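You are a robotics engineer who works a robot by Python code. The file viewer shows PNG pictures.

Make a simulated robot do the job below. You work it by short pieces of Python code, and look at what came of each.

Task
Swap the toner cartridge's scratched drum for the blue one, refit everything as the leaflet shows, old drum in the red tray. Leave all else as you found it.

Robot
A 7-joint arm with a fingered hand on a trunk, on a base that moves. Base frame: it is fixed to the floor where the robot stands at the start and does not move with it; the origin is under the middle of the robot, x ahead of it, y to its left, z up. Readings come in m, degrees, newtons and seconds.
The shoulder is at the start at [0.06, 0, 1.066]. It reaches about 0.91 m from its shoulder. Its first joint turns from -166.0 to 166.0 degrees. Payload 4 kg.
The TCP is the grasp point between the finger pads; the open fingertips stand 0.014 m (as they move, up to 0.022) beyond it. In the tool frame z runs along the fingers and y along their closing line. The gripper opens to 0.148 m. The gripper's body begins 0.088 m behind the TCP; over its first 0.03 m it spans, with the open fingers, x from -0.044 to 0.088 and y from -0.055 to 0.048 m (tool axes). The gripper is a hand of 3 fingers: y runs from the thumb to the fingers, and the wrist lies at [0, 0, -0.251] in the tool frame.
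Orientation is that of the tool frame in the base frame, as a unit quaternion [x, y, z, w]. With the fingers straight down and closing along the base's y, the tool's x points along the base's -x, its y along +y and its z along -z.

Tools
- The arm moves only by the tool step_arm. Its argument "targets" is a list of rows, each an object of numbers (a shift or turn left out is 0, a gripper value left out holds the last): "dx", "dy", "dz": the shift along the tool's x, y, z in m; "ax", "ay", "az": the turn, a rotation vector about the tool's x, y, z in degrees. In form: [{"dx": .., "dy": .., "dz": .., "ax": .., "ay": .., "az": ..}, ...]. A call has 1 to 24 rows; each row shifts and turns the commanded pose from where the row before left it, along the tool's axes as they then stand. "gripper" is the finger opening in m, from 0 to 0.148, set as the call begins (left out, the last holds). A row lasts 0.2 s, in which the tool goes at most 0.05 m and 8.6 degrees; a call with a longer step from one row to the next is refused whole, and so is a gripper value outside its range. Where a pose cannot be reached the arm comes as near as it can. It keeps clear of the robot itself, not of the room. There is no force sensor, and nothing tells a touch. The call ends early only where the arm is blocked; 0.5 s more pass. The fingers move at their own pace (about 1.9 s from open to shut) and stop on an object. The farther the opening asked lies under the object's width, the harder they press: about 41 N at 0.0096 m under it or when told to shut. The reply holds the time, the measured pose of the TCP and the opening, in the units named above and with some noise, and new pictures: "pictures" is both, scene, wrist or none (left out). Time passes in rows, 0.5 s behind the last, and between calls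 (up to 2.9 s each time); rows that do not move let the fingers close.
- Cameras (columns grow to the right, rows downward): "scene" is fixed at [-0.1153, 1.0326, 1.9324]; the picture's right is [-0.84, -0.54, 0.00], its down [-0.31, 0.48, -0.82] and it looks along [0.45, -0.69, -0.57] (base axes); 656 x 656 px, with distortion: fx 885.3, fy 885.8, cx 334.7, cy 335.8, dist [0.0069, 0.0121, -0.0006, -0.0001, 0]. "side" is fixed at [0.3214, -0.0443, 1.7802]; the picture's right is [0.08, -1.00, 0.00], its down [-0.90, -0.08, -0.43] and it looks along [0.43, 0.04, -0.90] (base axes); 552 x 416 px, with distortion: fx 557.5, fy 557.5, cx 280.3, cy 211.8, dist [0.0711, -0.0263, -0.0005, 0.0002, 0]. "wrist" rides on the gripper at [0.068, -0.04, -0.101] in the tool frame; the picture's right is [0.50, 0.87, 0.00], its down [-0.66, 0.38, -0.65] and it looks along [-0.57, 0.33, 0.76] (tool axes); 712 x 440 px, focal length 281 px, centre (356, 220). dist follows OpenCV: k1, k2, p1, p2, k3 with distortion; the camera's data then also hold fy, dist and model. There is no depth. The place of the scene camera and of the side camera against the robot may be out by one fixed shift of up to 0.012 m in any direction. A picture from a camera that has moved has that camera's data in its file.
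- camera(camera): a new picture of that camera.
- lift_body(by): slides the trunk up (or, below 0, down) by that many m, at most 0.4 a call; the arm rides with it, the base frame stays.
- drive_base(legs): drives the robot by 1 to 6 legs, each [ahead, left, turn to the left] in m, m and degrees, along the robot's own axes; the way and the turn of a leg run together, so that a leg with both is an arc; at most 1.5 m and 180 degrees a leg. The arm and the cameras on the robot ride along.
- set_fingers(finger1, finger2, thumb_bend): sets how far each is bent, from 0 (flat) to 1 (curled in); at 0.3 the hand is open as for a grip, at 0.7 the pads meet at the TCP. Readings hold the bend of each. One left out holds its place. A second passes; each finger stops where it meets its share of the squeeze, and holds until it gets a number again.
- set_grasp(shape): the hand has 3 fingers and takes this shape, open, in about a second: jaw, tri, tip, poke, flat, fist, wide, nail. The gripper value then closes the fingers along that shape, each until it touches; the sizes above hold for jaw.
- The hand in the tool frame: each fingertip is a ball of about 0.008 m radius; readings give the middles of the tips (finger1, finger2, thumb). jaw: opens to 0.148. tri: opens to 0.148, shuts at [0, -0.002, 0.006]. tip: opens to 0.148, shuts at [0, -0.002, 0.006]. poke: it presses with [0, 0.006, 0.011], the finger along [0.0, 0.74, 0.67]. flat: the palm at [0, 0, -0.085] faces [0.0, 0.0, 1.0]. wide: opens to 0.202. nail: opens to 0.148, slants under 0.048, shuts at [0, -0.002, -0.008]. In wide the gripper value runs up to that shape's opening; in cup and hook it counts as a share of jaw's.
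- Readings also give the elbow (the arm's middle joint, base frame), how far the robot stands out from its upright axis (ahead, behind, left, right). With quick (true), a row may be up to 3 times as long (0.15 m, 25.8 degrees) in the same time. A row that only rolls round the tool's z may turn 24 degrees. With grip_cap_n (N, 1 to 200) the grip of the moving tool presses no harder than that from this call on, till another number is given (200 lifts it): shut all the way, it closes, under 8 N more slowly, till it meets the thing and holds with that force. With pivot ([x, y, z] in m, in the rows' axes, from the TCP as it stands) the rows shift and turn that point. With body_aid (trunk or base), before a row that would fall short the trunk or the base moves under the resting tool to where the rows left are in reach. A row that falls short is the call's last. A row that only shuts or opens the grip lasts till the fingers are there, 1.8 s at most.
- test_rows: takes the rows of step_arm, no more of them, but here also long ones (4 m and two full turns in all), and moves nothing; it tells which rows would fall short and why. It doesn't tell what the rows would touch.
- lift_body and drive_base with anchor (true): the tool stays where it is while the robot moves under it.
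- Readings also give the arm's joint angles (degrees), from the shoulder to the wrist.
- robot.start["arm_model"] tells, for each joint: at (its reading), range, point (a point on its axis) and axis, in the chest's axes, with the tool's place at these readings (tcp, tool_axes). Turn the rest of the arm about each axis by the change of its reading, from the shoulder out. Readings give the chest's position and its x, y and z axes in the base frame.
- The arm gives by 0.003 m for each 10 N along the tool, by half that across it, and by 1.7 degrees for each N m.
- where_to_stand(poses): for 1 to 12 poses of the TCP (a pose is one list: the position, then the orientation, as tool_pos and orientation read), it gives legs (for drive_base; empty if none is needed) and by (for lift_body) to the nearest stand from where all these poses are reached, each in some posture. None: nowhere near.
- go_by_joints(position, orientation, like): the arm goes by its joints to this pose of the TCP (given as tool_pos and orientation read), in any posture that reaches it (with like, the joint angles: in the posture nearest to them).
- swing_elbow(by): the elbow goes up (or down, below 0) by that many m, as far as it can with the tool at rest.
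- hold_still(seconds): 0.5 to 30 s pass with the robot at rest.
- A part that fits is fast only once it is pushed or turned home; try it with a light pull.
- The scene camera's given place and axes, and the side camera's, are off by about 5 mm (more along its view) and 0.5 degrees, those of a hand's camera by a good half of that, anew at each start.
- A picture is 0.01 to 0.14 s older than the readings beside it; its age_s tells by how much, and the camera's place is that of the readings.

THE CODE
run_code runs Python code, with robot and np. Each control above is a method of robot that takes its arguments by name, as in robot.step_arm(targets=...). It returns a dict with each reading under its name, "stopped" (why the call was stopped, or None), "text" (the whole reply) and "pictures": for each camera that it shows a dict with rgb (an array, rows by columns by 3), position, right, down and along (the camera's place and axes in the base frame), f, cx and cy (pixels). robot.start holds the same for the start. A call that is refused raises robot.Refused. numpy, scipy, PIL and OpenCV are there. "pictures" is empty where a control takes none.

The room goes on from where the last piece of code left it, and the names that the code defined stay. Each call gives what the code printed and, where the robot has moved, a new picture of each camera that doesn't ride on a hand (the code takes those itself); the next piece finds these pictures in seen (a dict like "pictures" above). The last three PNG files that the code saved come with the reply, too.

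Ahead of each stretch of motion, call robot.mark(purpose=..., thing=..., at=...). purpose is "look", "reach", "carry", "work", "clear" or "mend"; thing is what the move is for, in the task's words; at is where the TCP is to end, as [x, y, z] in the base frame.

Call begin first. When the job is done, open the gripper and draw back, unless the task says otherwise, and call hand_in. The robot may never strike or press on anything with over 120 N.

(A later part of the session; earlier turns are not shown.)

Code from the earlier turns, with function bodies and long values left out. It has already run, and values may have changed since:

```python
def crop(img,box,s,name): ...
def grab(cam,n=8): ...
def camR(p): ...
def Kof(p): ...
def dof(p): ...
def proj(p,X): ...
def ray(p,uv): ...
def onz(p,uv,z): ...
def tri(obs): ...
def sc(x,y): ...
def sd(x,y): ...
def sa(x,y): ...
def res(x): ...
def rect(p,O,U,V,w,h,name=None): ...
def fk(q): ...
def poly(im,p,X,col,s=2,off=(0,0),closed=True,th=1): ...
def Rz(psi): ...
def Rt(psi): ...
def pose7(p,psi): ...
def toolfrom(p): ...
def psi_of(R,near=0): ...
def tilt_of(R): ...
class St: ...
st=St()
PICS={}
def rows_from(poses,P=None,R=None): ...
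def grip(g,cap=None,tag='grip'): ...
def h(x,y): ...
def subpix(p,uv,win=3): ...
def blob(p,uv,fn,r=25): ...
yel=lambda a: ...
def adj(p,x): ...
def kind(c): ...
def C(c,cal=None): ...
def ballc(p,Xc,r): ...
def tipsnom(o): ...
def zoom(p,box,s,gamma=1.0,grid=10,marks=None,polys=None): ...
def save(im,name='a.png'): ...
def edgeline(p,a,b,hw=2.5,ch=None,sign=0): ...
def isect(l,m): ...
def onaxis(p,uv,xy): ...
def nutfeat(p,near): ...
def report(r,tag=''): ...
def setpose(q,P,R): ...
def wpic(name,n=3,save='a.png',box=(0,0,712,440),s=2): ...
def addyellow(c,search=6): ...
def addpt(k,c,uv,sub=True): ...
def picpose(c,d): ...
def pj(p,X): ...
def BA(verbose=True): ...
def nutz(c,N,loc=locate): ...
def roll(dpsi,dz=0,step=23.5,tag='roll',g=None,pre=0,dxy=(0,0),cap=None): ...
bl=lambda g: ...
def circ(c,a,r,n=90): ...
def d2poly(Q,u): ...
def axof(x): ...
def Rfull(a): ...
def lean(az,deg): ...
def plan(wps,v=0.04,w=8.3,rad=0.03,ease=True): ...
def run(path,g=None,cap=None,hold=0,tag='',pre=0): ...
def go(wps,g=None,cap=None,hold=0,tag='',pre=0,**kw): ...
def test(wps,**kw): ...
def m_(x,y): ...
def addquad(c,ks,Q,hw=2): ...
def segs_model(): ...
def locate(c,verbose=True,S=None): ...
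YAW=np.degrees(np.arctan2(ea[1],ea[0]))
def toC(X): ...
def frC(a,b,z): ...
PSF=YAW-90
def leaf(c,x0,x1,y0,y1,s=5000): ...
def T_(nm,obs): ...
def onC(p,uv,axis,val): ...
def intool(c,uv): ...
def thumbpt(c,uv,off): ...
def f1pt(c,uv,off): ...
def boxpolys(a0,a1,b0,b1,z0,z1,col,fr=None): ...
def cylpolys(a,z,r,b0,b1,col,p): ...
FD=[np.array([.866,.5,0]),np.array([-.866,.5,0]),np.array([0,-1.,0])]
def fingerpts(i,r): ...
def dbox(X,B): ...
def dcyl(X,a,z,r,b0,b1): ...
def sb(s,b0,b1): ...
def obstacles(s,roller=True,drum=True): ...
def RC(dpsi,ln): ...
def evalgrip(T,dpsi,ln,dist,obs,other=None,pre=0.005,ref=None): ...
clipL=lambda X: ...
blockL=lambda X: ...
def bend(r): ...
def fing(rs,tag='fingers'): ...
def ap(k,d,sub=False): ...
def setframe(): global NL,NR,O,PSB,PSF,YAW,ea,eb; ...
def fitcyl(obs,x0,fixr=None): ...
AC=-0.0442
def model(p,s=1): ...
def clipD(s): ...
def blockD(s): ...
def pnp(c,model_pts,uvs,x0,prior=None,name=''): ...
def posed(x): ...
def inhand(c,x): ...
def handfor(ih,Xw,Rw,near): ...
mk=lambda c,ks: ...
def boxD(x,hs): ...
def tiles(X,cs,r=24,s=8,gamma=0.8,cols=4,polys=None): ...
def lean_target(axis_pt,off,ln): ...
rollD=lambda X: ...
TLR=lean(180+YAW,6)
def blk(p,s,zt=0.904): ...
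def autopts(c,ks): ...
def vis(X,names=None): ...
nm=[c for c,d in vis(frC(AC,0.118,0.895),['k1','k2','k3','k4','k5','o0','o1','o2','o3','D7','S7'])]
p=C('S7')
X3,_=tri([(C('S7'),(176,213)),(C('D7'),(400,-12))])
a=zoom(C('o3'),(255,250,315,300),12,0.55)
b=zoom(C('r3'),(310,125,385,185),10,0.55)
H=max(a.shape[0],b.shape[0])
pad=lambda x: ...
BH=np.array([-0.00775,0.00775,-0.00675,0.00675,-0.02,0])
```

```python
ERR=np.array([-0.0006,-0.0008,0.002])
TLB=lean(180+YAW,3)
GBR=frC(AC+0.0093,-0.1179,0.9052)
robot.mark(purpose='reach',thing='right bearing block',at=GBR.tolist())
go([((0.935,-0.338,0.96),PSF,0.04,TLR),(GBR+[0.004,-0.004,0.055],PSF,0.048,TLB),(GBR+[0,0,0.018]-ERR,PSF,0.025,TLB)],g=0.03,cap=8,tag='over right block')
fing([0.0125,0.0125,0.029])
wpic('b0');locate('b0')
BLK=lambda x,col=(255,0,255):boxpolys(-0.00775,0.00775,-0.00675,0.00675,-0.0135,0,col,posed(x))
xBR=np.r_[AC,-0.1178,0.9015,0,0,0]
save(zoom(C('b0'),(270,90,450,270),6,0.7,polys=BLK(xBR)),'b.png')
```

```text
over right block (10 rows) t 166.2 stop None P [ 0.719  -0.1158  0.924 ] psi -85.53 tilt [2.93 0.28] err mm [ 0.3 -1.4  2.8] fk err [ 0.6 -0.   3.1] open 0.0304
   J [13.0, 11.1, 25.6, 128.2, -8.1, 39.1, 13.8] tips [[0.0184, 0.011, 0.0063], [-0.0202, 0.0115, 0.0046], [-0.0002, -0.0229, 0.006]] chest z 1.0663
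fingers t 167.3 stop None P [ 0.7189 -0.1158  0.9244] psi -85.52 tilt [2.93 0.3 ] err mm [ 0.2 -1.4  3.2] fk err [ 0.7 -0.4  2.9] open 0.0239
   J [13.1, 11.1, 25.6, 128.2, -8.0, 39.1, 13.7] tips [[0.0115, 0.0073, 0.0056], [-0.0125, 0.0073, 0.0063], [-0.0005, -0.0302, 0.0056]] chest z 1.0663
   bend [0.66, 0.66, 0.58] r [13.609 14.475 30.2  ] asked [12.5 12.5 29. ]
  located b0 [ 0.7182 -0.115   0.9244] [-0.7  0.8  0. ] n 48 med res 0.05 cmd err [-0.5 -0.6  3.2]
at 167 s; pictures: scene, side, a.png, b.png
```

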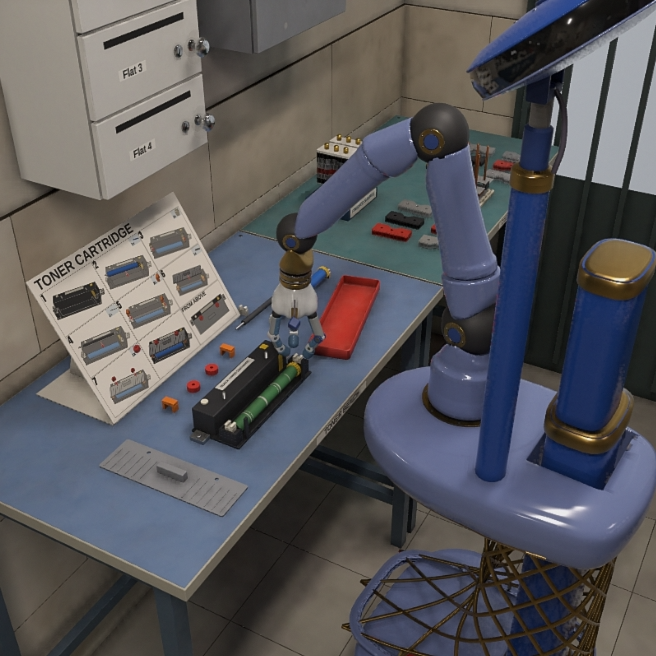

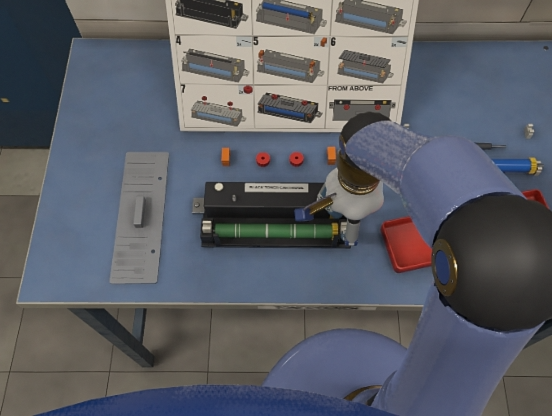

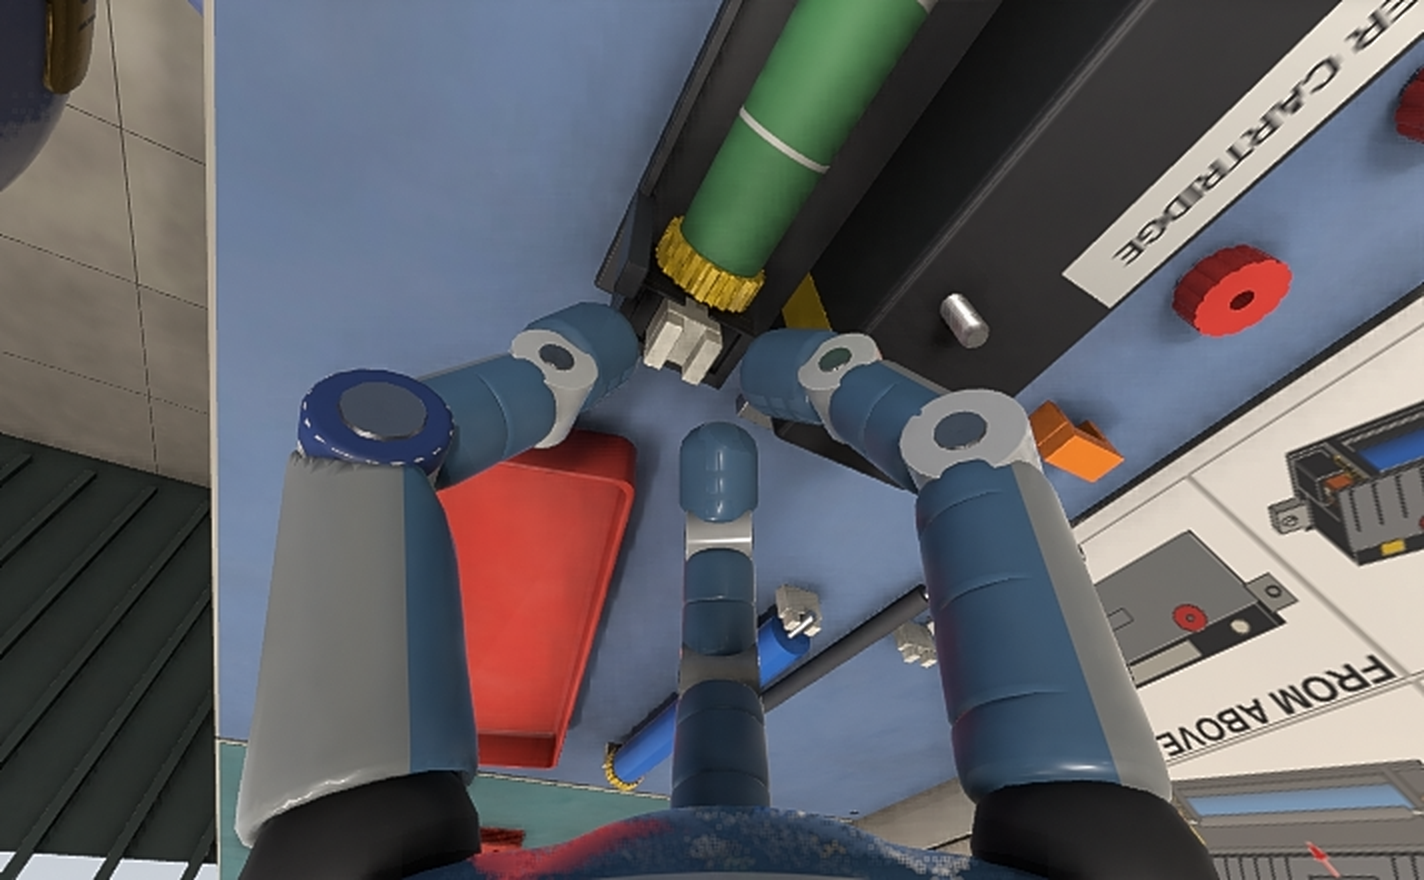

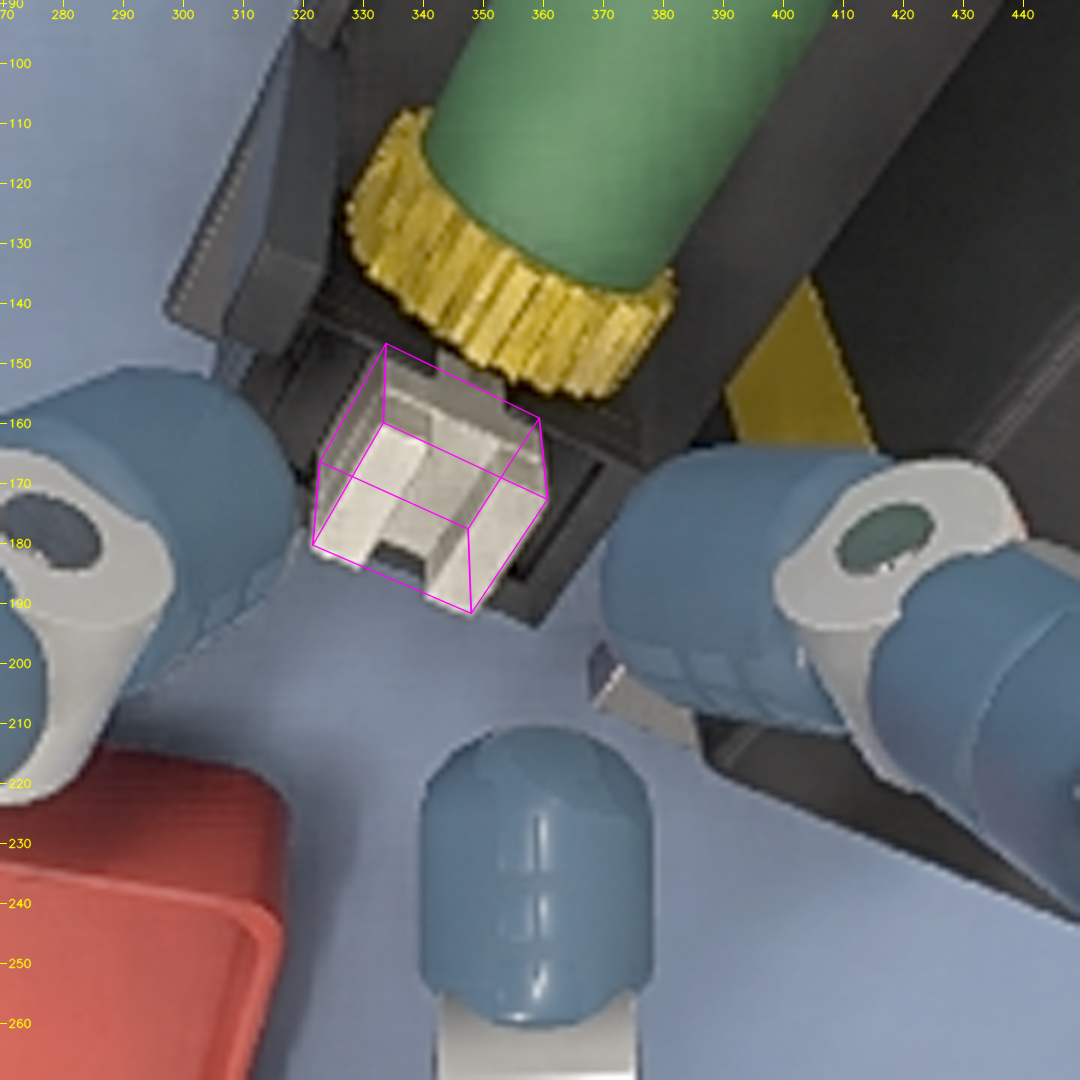

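```python
E=np.array([-0.0005,-0.0006,0.003])
go([(GBR-E,PSF,0.012,TLB)],cap=8,tag='down on block')
wpic('b1',save=None);locate('b1');print(toC(PICS['b1']['P'])-toC(GBR))
save(zoom(C('b1'),(270,110,450,290),5,0.7,polys=BLK(xBR)),'a.png')
fing([0.003,0.003,0.0175])
wpic('b2',save=None);locate('b2')
save(zoom(C('b2'),(270,110,450,290),5,0.7,polys=BLK(xBR)),'b.png')
```

```text
down on block (2 rows) t 168.2 stop None P [ 0.7182 -0.1146  0.9071] psi -85.35 tilt [3.1  0.34] err mm [-0.4 -0.   4.9] fk err [ 0.8 -0.   5. ] open 0.0221
   J [12.1, 13.3, 24.8, 129.3, -10.0, 35.9, 15.6] tips [[0.0119, 0.005, 0.0064], [-0.0123, 0.0073, 0.0064], [-0.0005, -0.0302, 0.0056]] chest z 1.0665
  located b1 [ 0.7179 -0.115   0.9074] [-0.3 -0.4  0.3] n 40 med res 0.1 cmd err [-0.7 -0.4  5.2]
[-0.0002  0.0002  0.0022]
fingers t 169.5 stop None P [ 0.7177 -0.1142  0.9083] psi -85.49 tilt [2.49 0.23] err mm [-0.8  0.3  6.1] fk err [-0.9  0.4  4.9] open 0.0182
   J [12.1, 13.5, 24.9, 129.0, -9.8, 36.7, 15.4] tips [[0.0079, 0.0068, 0.0058], [-0.0099, 0.0068, 0.0068], [-0.0004, -0.0251, 0.0065]] chest z 1.0658
   bend [0.69, 0.68, 0.62] r [10.2414 11.9734 25.1   ] asked [ 3.   3.  17.5]
  located b2 [ 0.716  -0.1143  0.9086] [-1.8 -0.1  0.3] n 44 med res 0.08 cmd err [-2.6  0.3  6.4]
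at 169 s; pictures: scene, side, a.png, b.png
```

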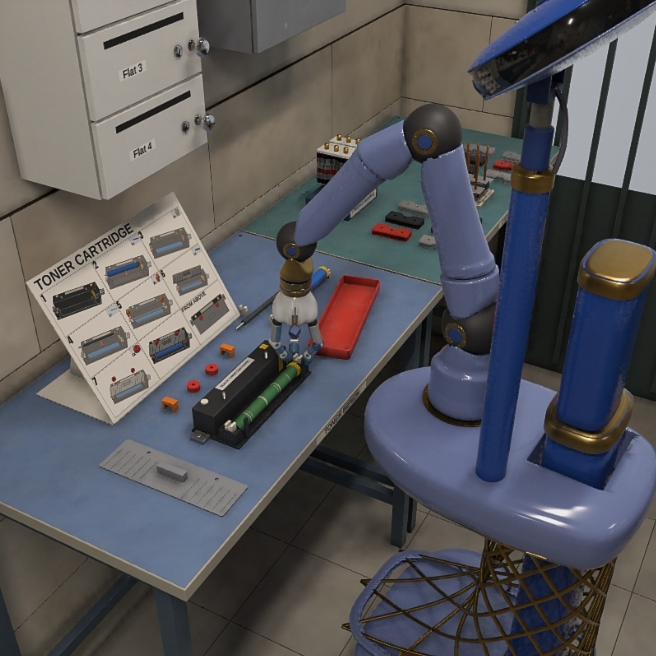

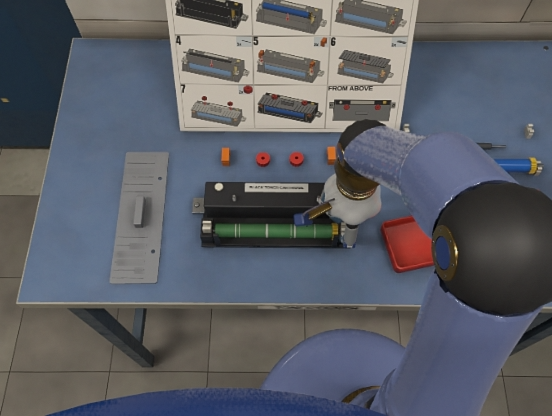

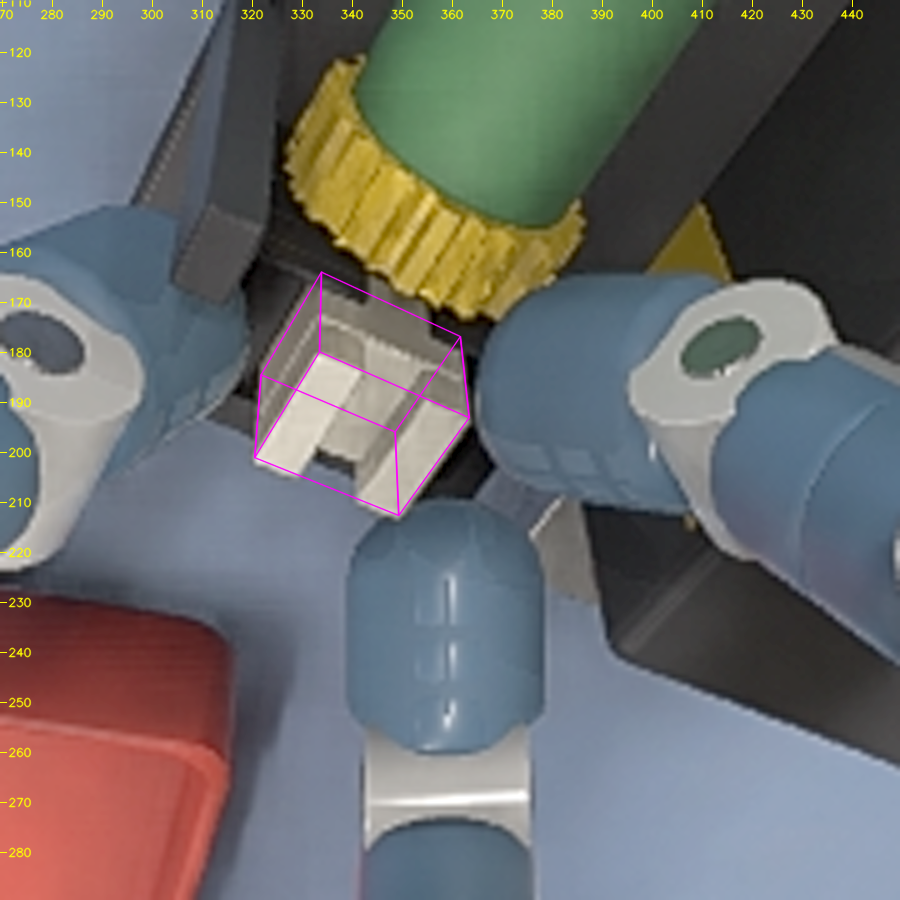

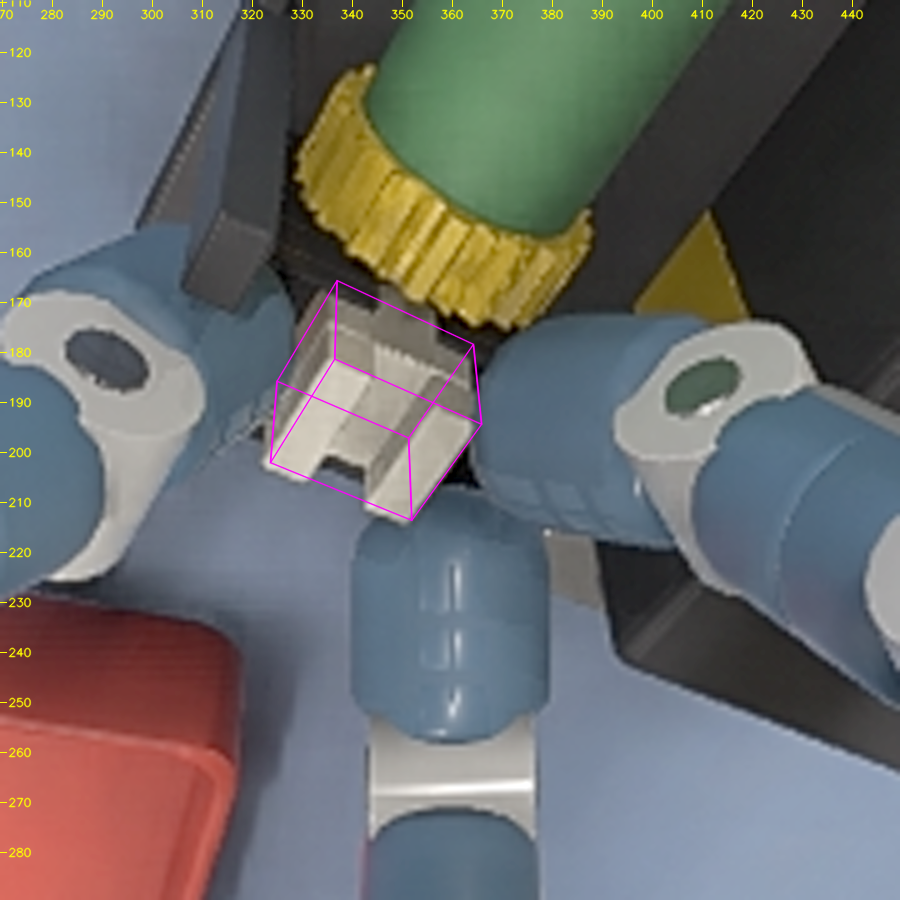

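```python
def balls(c,r=0.008,col=(0,255,0)):
    p=C(c);q=PICS[c];out=[]
    for t in q['tips']:
        X=q['P']+q['R']@t;out.append((circ(X,X-p['position'],r,40),col));print('ball',((toC(X)-[AC,-0.1178 if toC(X)[1]<0 else 0.118,0.9015])*1000).round(1))
    return out
hop=boxpolys(-0.0134,0.035,-0.124,0.124,0.865,0.9115,(0,255,255))
save(zoom(C('b2'),(260,110,480,290),6,0.7,polys=BLK(xBR)+balls('b2')+hop),'a.png')
save(zoom(C('b1'),(260,110,480,290),6,0.7,polys=BLK(xBR)+balls('b1')+hop),'b.png')
PICS['S8']=grab('scene',8);save(zoom(C('S8'),(265,320,330,385),14,0.7),'c.png')
```

```text
ball [14.3  8.8  1.6]
ball [14.3 -9.   0.6]
ball [-17.5   0.5  -0.5]
ball [14.5 12.  -0.2]
ball [ 16.8 -12.2  -0.1]
ball [-20.7  -0.4  -1.3]
at 169 s; pictures: a.png, b.png, c.png
```

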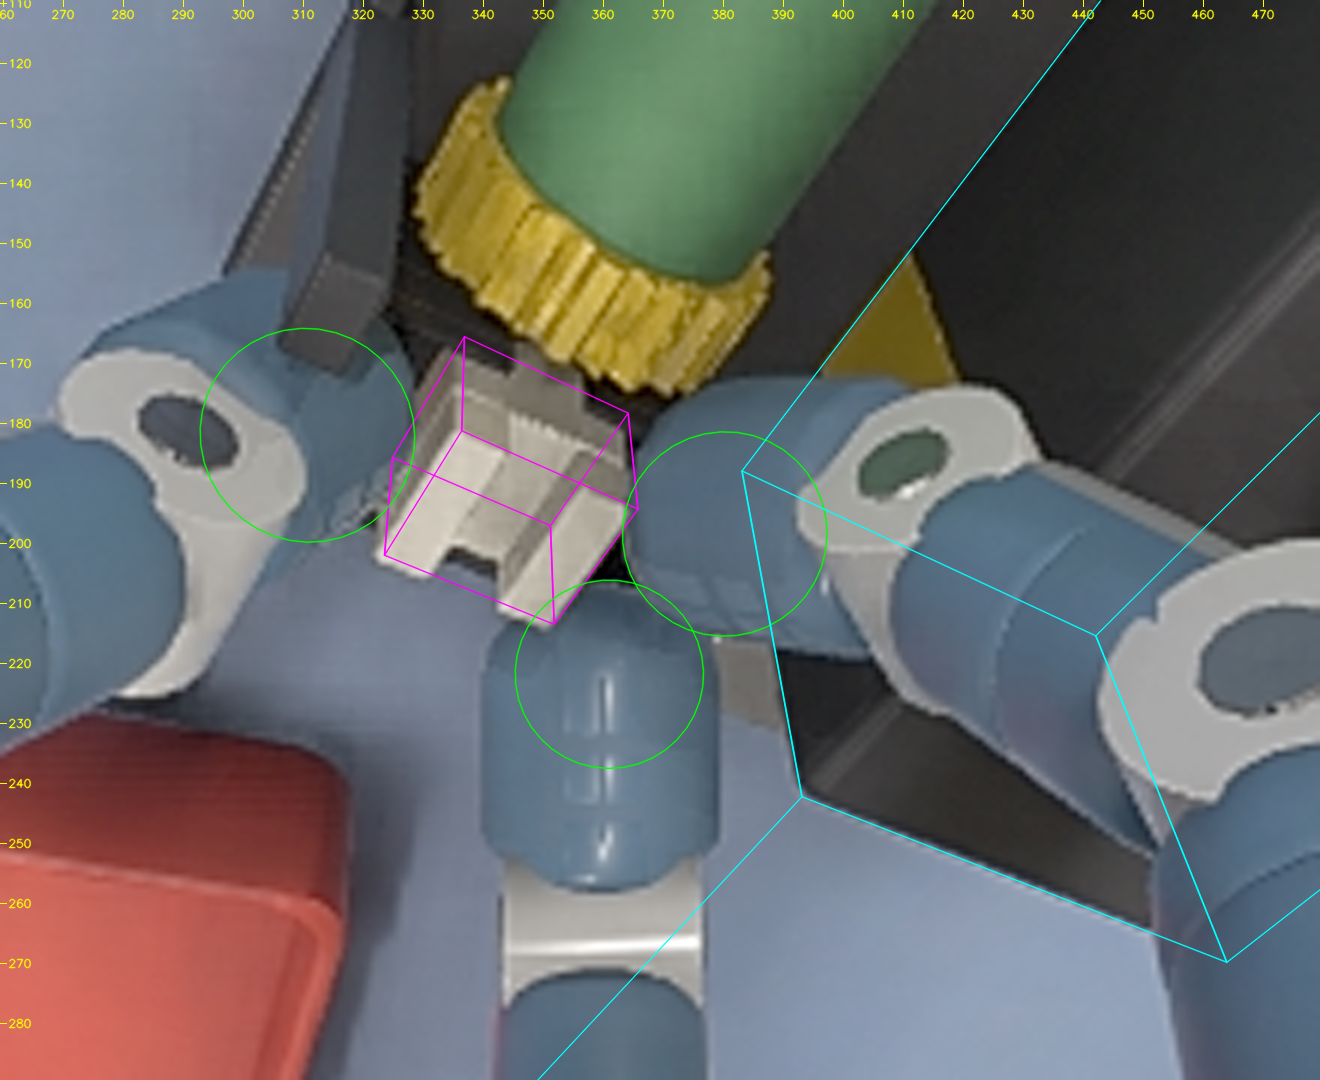

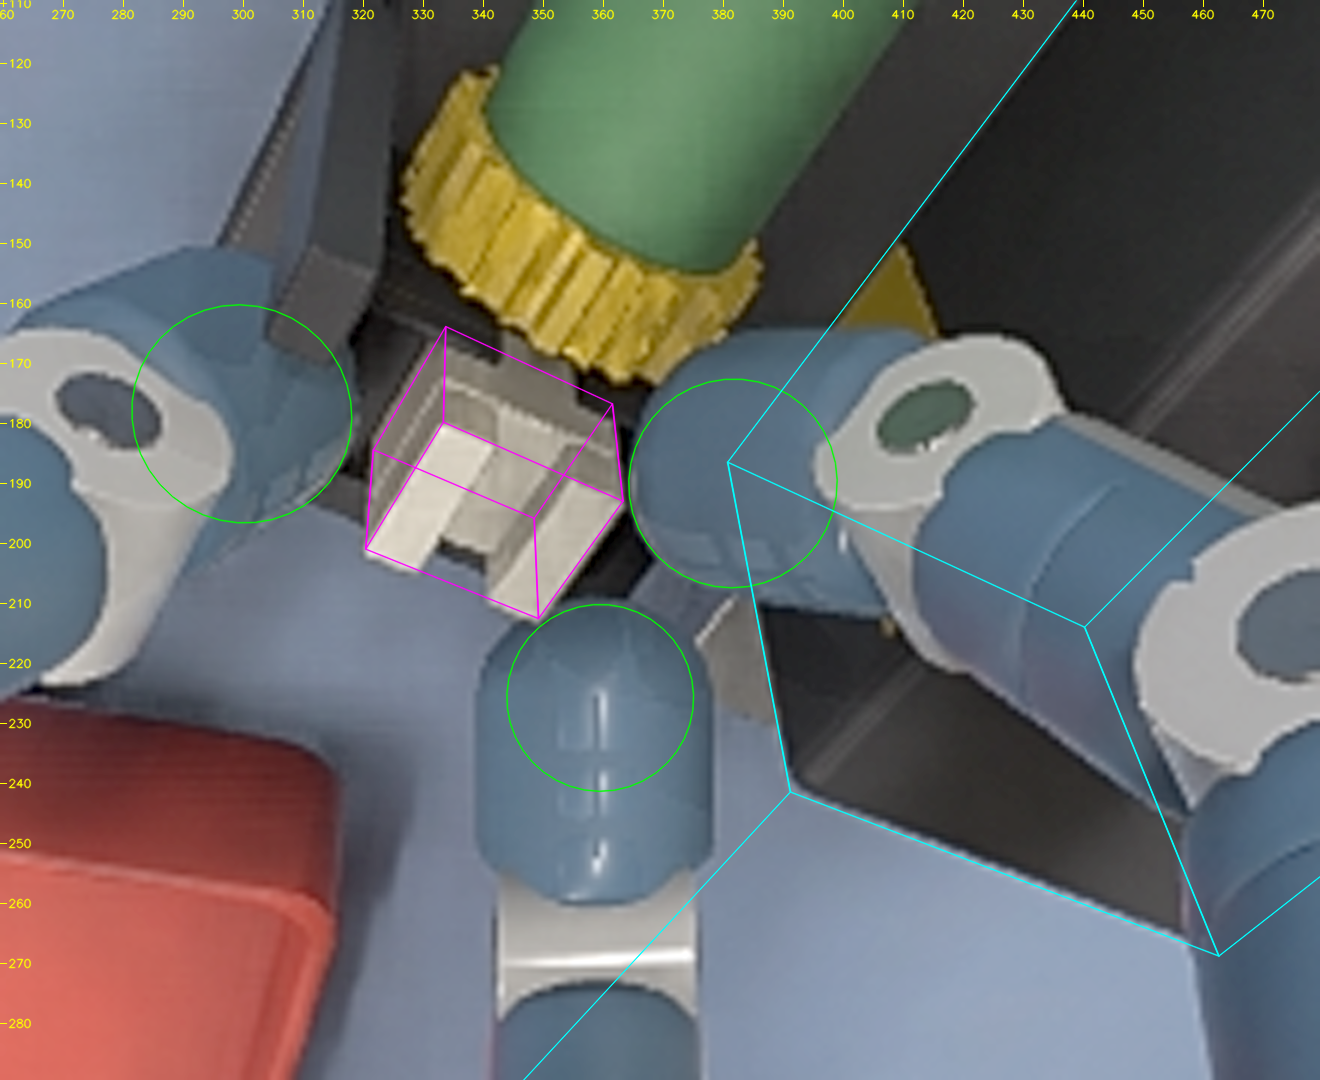

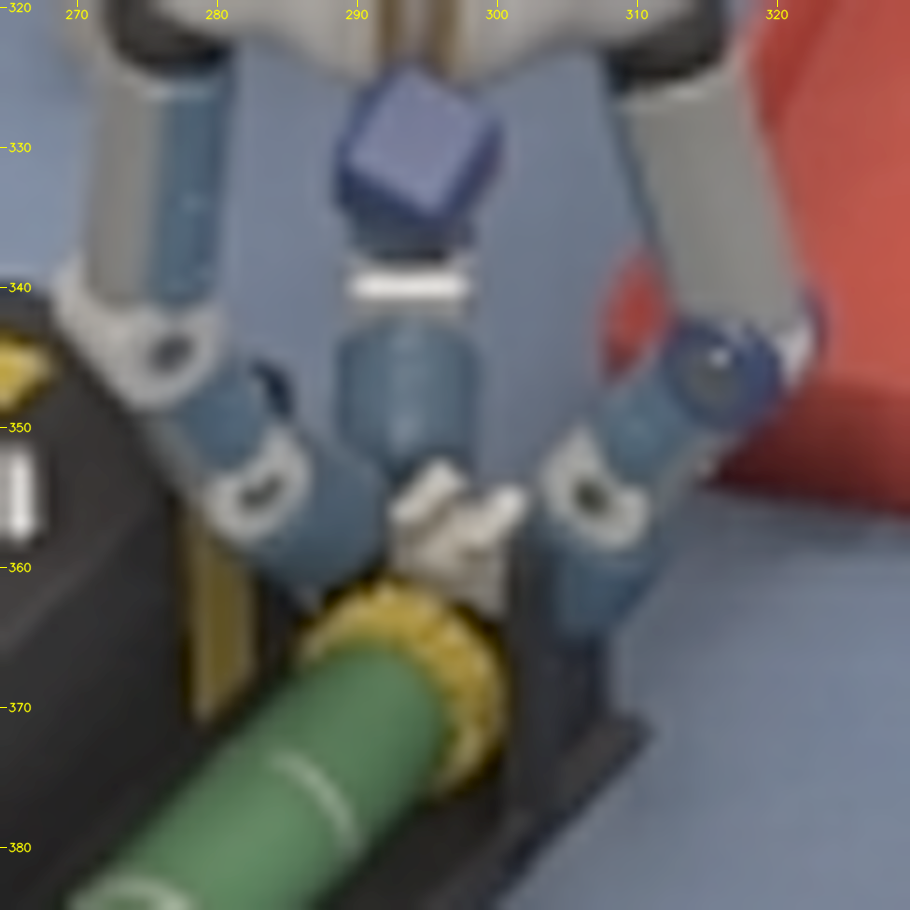

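```python
robot.mark(purpose='reach',thing='right bearing block',at=frC(AC+0.0085,-0.1179,0.9068).tolist())
TLB=lean(180+YAW,0.5)
go([(frC(AC+0.0085,-0.1179,0.9068)-E,PSF,0.012,TLB)],tag='level')
fing([0.003,0.003,0.0165])
wpic('b3',save=None);locate('b3')
save(zoom(C('b3'),(260,110,480,290),6,0.7,polys=BLK(xBR)+balls('b3')),'a.png')
```

```text
level (1 rows) t 170.1 stop None P [ 0.7174 -0.114   0.9079] psi -85.20 tilt [0.6  0.21] err mm [-0.4  0.7  4.1] fk err [0.1 0.6 4.5] open 0.0181
   J [12.2, 14.5, 25.0, 127.3, -9.4, 39.3, 14.7] tips [[0.0066, 0.0074, 0.0057], [-0.0099, 0.0068, 0.0068], [-0.0001, -0.0253, 0.0082]] chest z 1.0657
fingers t 171.0 stop None P [ 0.7155 -0.115   0.9077] psi -85.38 tilt [0.43 0.16] err mm [-2.3 -0.4  3.9] fk err [-0.6 -0.2  3.8] open 0.0149
   J [12.2, 14.5, 24.9, 127.4, -9.4, 39.3, 14.9] tips [[0.0069, 0.0065, 0.0053], [-0.008, 0.0055, 0.0052], [0.0008, -0.0228, 0.0087]] chest z 1.0658
   bend [0.69, 0.69, 0.64] r [ 9.2254  9.678  22.8   ] asked [ 3.   3.  16.5]
  located b3 [ 0.7155 -0.1147  0.9086] [-0.   0.4  0.9] n 40 med res 0.0 cmd err [-2.3 -0.   4.8]
ball [13.3  7.5  1.8]
ball [12.3 -7.4  1.9]
ball [-16.    1.4  -1.8]
at 171 s; pictures: scene, side, a.png
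```

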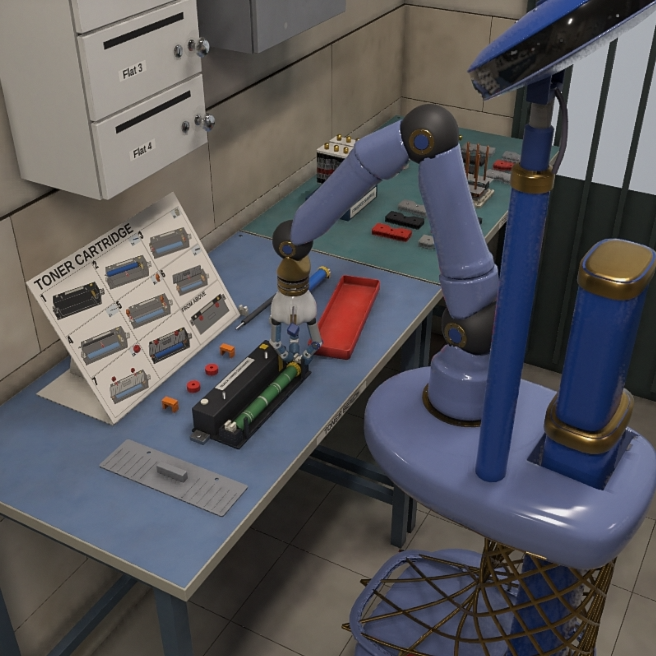

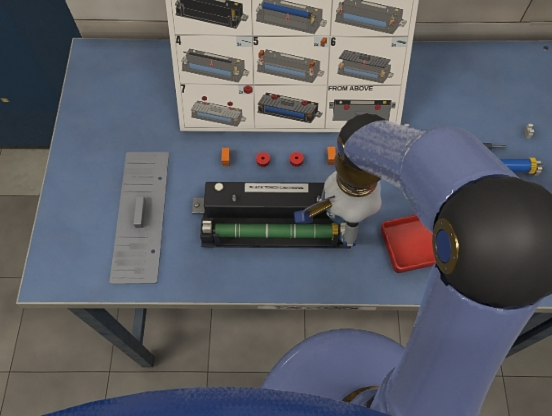

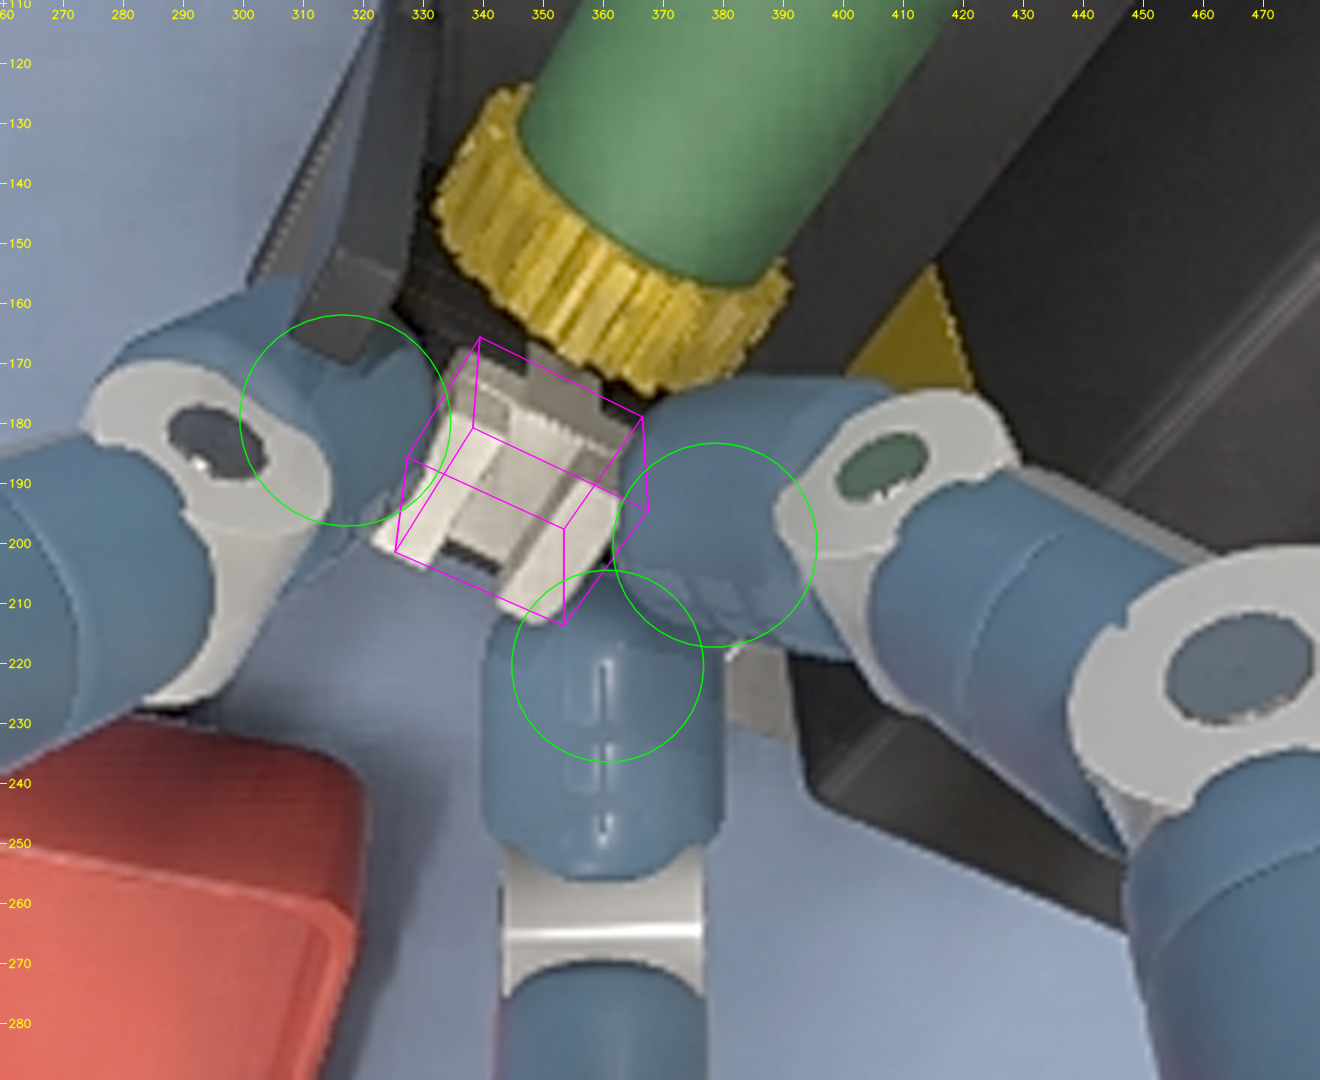

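```python
for c in ['n2','n3','m2','m3','l2','l3','l4','l8','c1','c2','k3','k4','k5','r2','r3','o2','o3','b0','b1','b2','b3']:
    q=PICS[c];t=q['tips']*1000;print(c,'z',q['P'][2].round(4),'r',np.array([t[i]@FD[i] for i in range(3)]).round(1),'tipz',t[:,2].round(1),'errz',((q['P']-q['cmd'][:3])*1000).round(1))
z6=lambda x,y:(260+x/6-.5,110+y/6-.5)
BP={'fo':(-.00775,-.00675,0),'fo2':(-.0035,-.00675,0),'bo':(.0035,-.00675,0),'bo2':(.00775,-.00675,0),'fi':(-.00775,.00675,0),'fi2':(-.0035,.00675,0),'bi':(.0035,.00675,0),'bi2':(.00775,.00675,0)}
save(zoom(C('b3'),(315,160,375,220),16,0.9),'a.png')
save(zoom(C('b1'),(315,160,375,220),16,0.9),'b.png')
```

```text
n2 z 0.9318 r [16.  17.5 14.5] tipz [5.  4.8 4.7] errz [ 1.1 -1.5 -2.3]
n3 z 0.9329 r [16.6 16.8 16.4] tipz [4.9 3.5 4.9] errz [-0.1 -0.9 -2.6]
m2 z 0.9306 r [16.9 14.2 15.1] tipz [4.4 4.  4.6] errz [-0.4  0.5  1.8]
m3 z 0.956 r [16.9 14.3 15.1] tipz [4.4 4.3 4.6] errz [-0.9  0.1  1. ]
l2 z 0.9297 r [-4.7 -1.4 10.2] tipz [-4.4 -3.3  2.6] errz [11.1 -5.1 -1.1]
l3 z 0.9342 r [16.6 17.5 17. ] tipz [5.7 5.1 6. ] errz [-0.1 -0.3  2.7]
l4 z 0.9307 r [26.1 25.7 26.1] tipz [5.9 4.8 5.8] errz [-0.8 -0.9  1.2]
l8 z 0.9563 r [18.2 16.1 17. ] tipz [7.  6.  5.7] errz [-0.9 -1.8  1.3]
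c1 z 0.9317 r [16.  11.3 18.8] tipz [5.9 6.  6. ] errz [-1.5 -1.2  1.7]
c2 z 0.9553 r [ 8.9  7.3 18.3] tipz [2.9 3.4 5.7] errz [-0.2 -1.   1.3]
k3 z 0.9115 r [13.5 15.4 24.3] tipz [7.1 7.2 5.2] errz [-0.6 -1.6  1.9]
k4 z 0.9196 r [16.9 14.4 26.3] tipz [6.6 5.7 7. ] errz [-0.2 -0.7  2. ]
k5 z 0.9499 r [16.2 14.4 25. ] tipz [7.  5.7 6. ] errz [-0.8 -0.9  2.3]
r2 z 0.9106 r [15.2 14.7 25.2] tipz [7.6 7.3 6.1] errz [-0.1 -0.4  1.4]
r3 z 0.9435 r [15.4 14.7 24.6] tipz [6.3 7.3 4.3] errz [-0.5 -0.9  2.3]
o2 z 0.9075 r [19.8 21.3 13.5] tipz [7.1 5.4 7.1] errz [ 0.6 -1.   2.5]
o3 z 0.9376 r [23.4 21.3 11. ] tipz [6.2 5.7 4.9] errz [-0.9 -1.8  2.6]
b0 z 0.9244 r [13.6 14.5 30.2] tipz [5.6 6.3 5.6] errz [-0.5 -0.6  3.2]
b1 z 0.9074 r [12.8 14.3 30.2] tipz [6.4 6.4 5.6] errz [-0.7 -0.4  5.2]
b2 z 0.9086 r [10.2 12.  25.1] tipz [5.8 6.8 6.5] errz [-2.6  0.3  6.4]
b3 z 0.9086 r [ 9.2  9.7 22.8] tipz [5.3 5.2 8.7] errz [-2.3 -0.   4.8]
at 171 s; pictures: a.png, b.png
```

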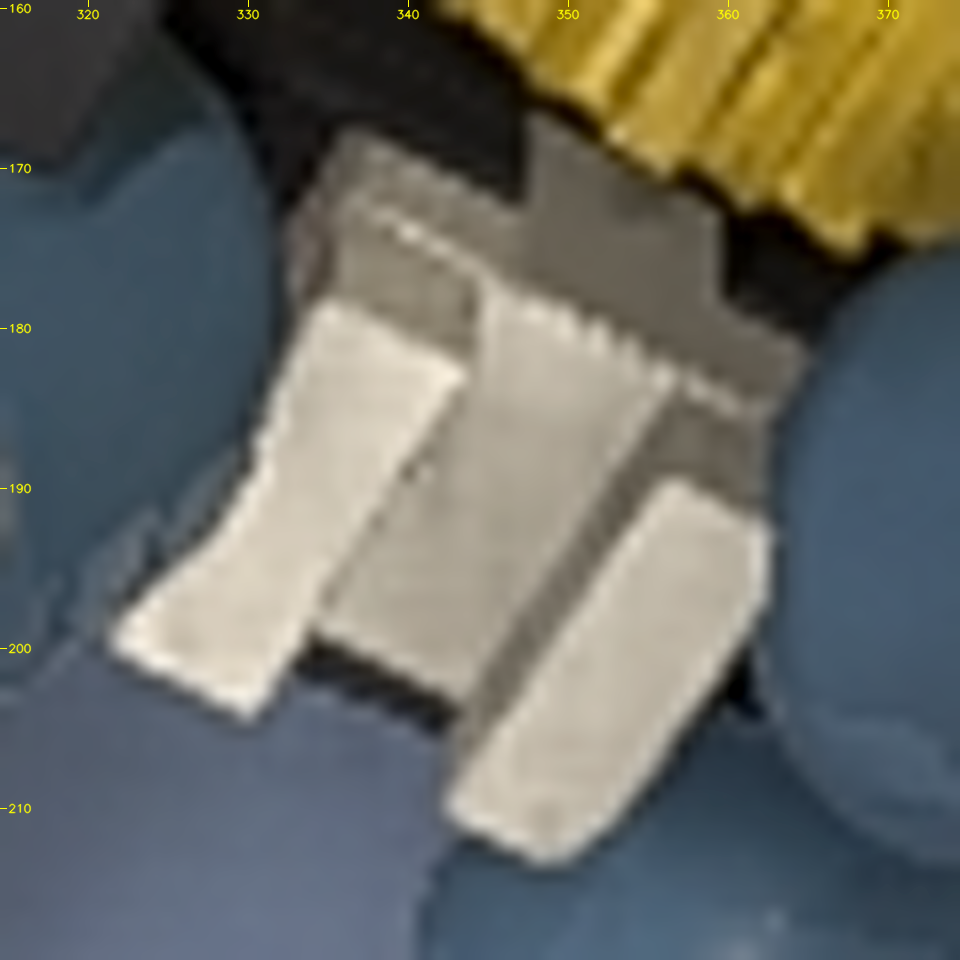

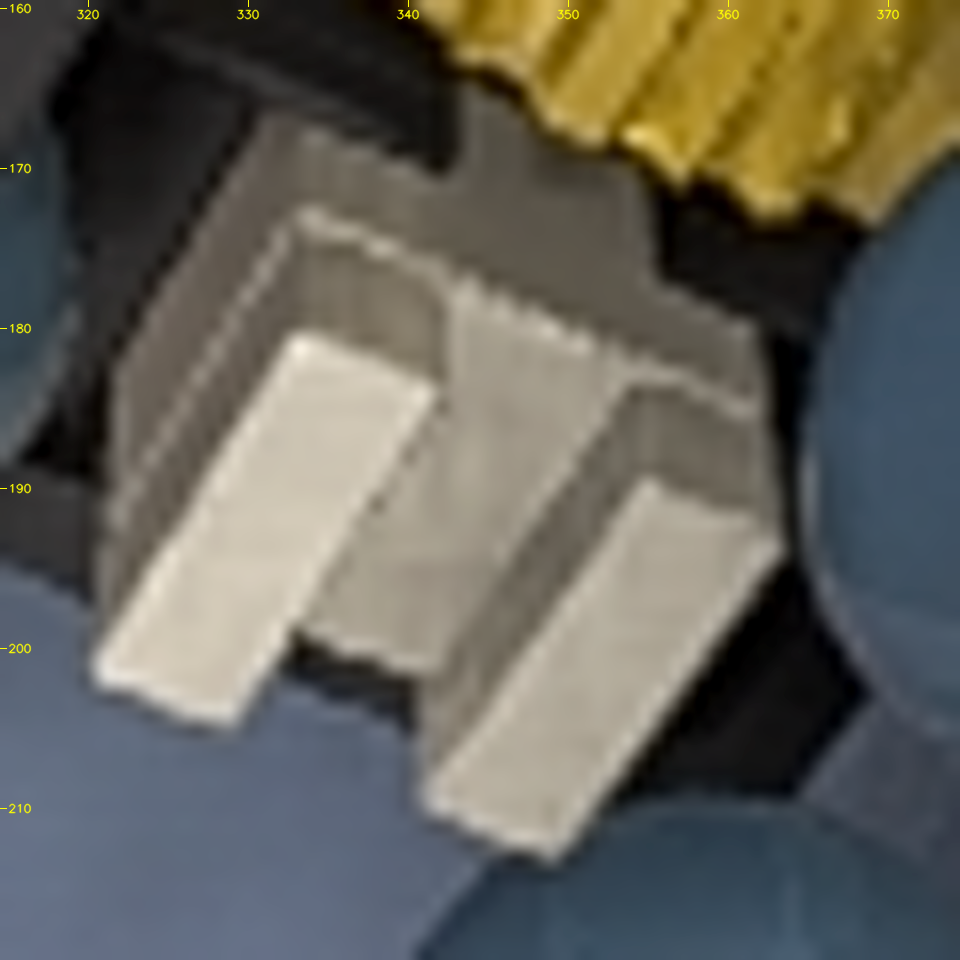

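```python
xb1=pnp('b1',[BP[k] for k in ('fo','fo2','bo','bo2','fi','fi2','bi','bi2')],[(320.2,201.7),(328.9,205),(340.7,209.5),(349.4,213.4),(332.8,180.2),(341.7,183.5),(355,189.3),(363.6,193.5)],xBR,name='blk')
xb3=pnp('b3',[BP[k] for k in ('fo','fo2','bo','fi','fi2','bi')]+[(-.0035,.007,-.0055),(.0035,.007,-.0055)],[(321.3,199.7),(330,204.3),(342.1,210.2),(334.8,178.2),(343.7,182.6),(356.4,189.2),(345,177),(356.8,183)],xBR,name='blk')
robot.mark(purpose='carry',thing='right bearing block',at=[0.868,-0.14,0.885])
go([(st.P+[-0.0005,0,0.007],PSF,0.0025,TLB)],tag='lift a little')
wpic('b4',save=None);locate('b4')
save(zoom(C('b4'),(260,110,480,290),6,0.7,polys=BLK(xBR)+balls('b4')),'a.png')
save(zoom(C('b4'),(315,160,375,220),16,0.9),'b.png')
```

```text
blk b1 pos [ -44.5 -117.5  902.3] rot [-0.7 -0.1  0.3] +- [0.5 0.9 1.4] [1.5 1.6 0.7] res 0.8
blk b3 pos [ -46.1 -117.5  902.1] rot [-3.9 -3.8 -0.9] +- [0.4 0.8 1.3] [1.7 1.7 0.9] res 0.7
lift a little (4 rows) t 172.0 stop None P [ 0.7177 -0.1155  0.913 ] psi -85.38 tilt [0.54 0.14] err mm [ 0.4 -0.8  2.2] fk err [ 0.2 -0.3  1.9] open 0.0143
   J [12.4, 13.8, 25.1, 127.1, -9.0, 40.2, 14.4] tips [[0.0076, 0.0067, 0.0053], [-0.0083, 0.0066, 0.0047], [0.0007, -0.0216, 0.0069]] chest z 1.066
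  located b4 [ 0.7168 -0.1152  0.9133] [-0.9  0.2  0.3] n 46 med res 0.08 cmd err [-0.5 -0.6  2.5]
ball [14.8  7.6  6.6]
ball [14.7 -8.3  7.1]
ball [-13.5   0.6   4.7]
at 172 s; pictures: scene, side, a.png, b.png
```

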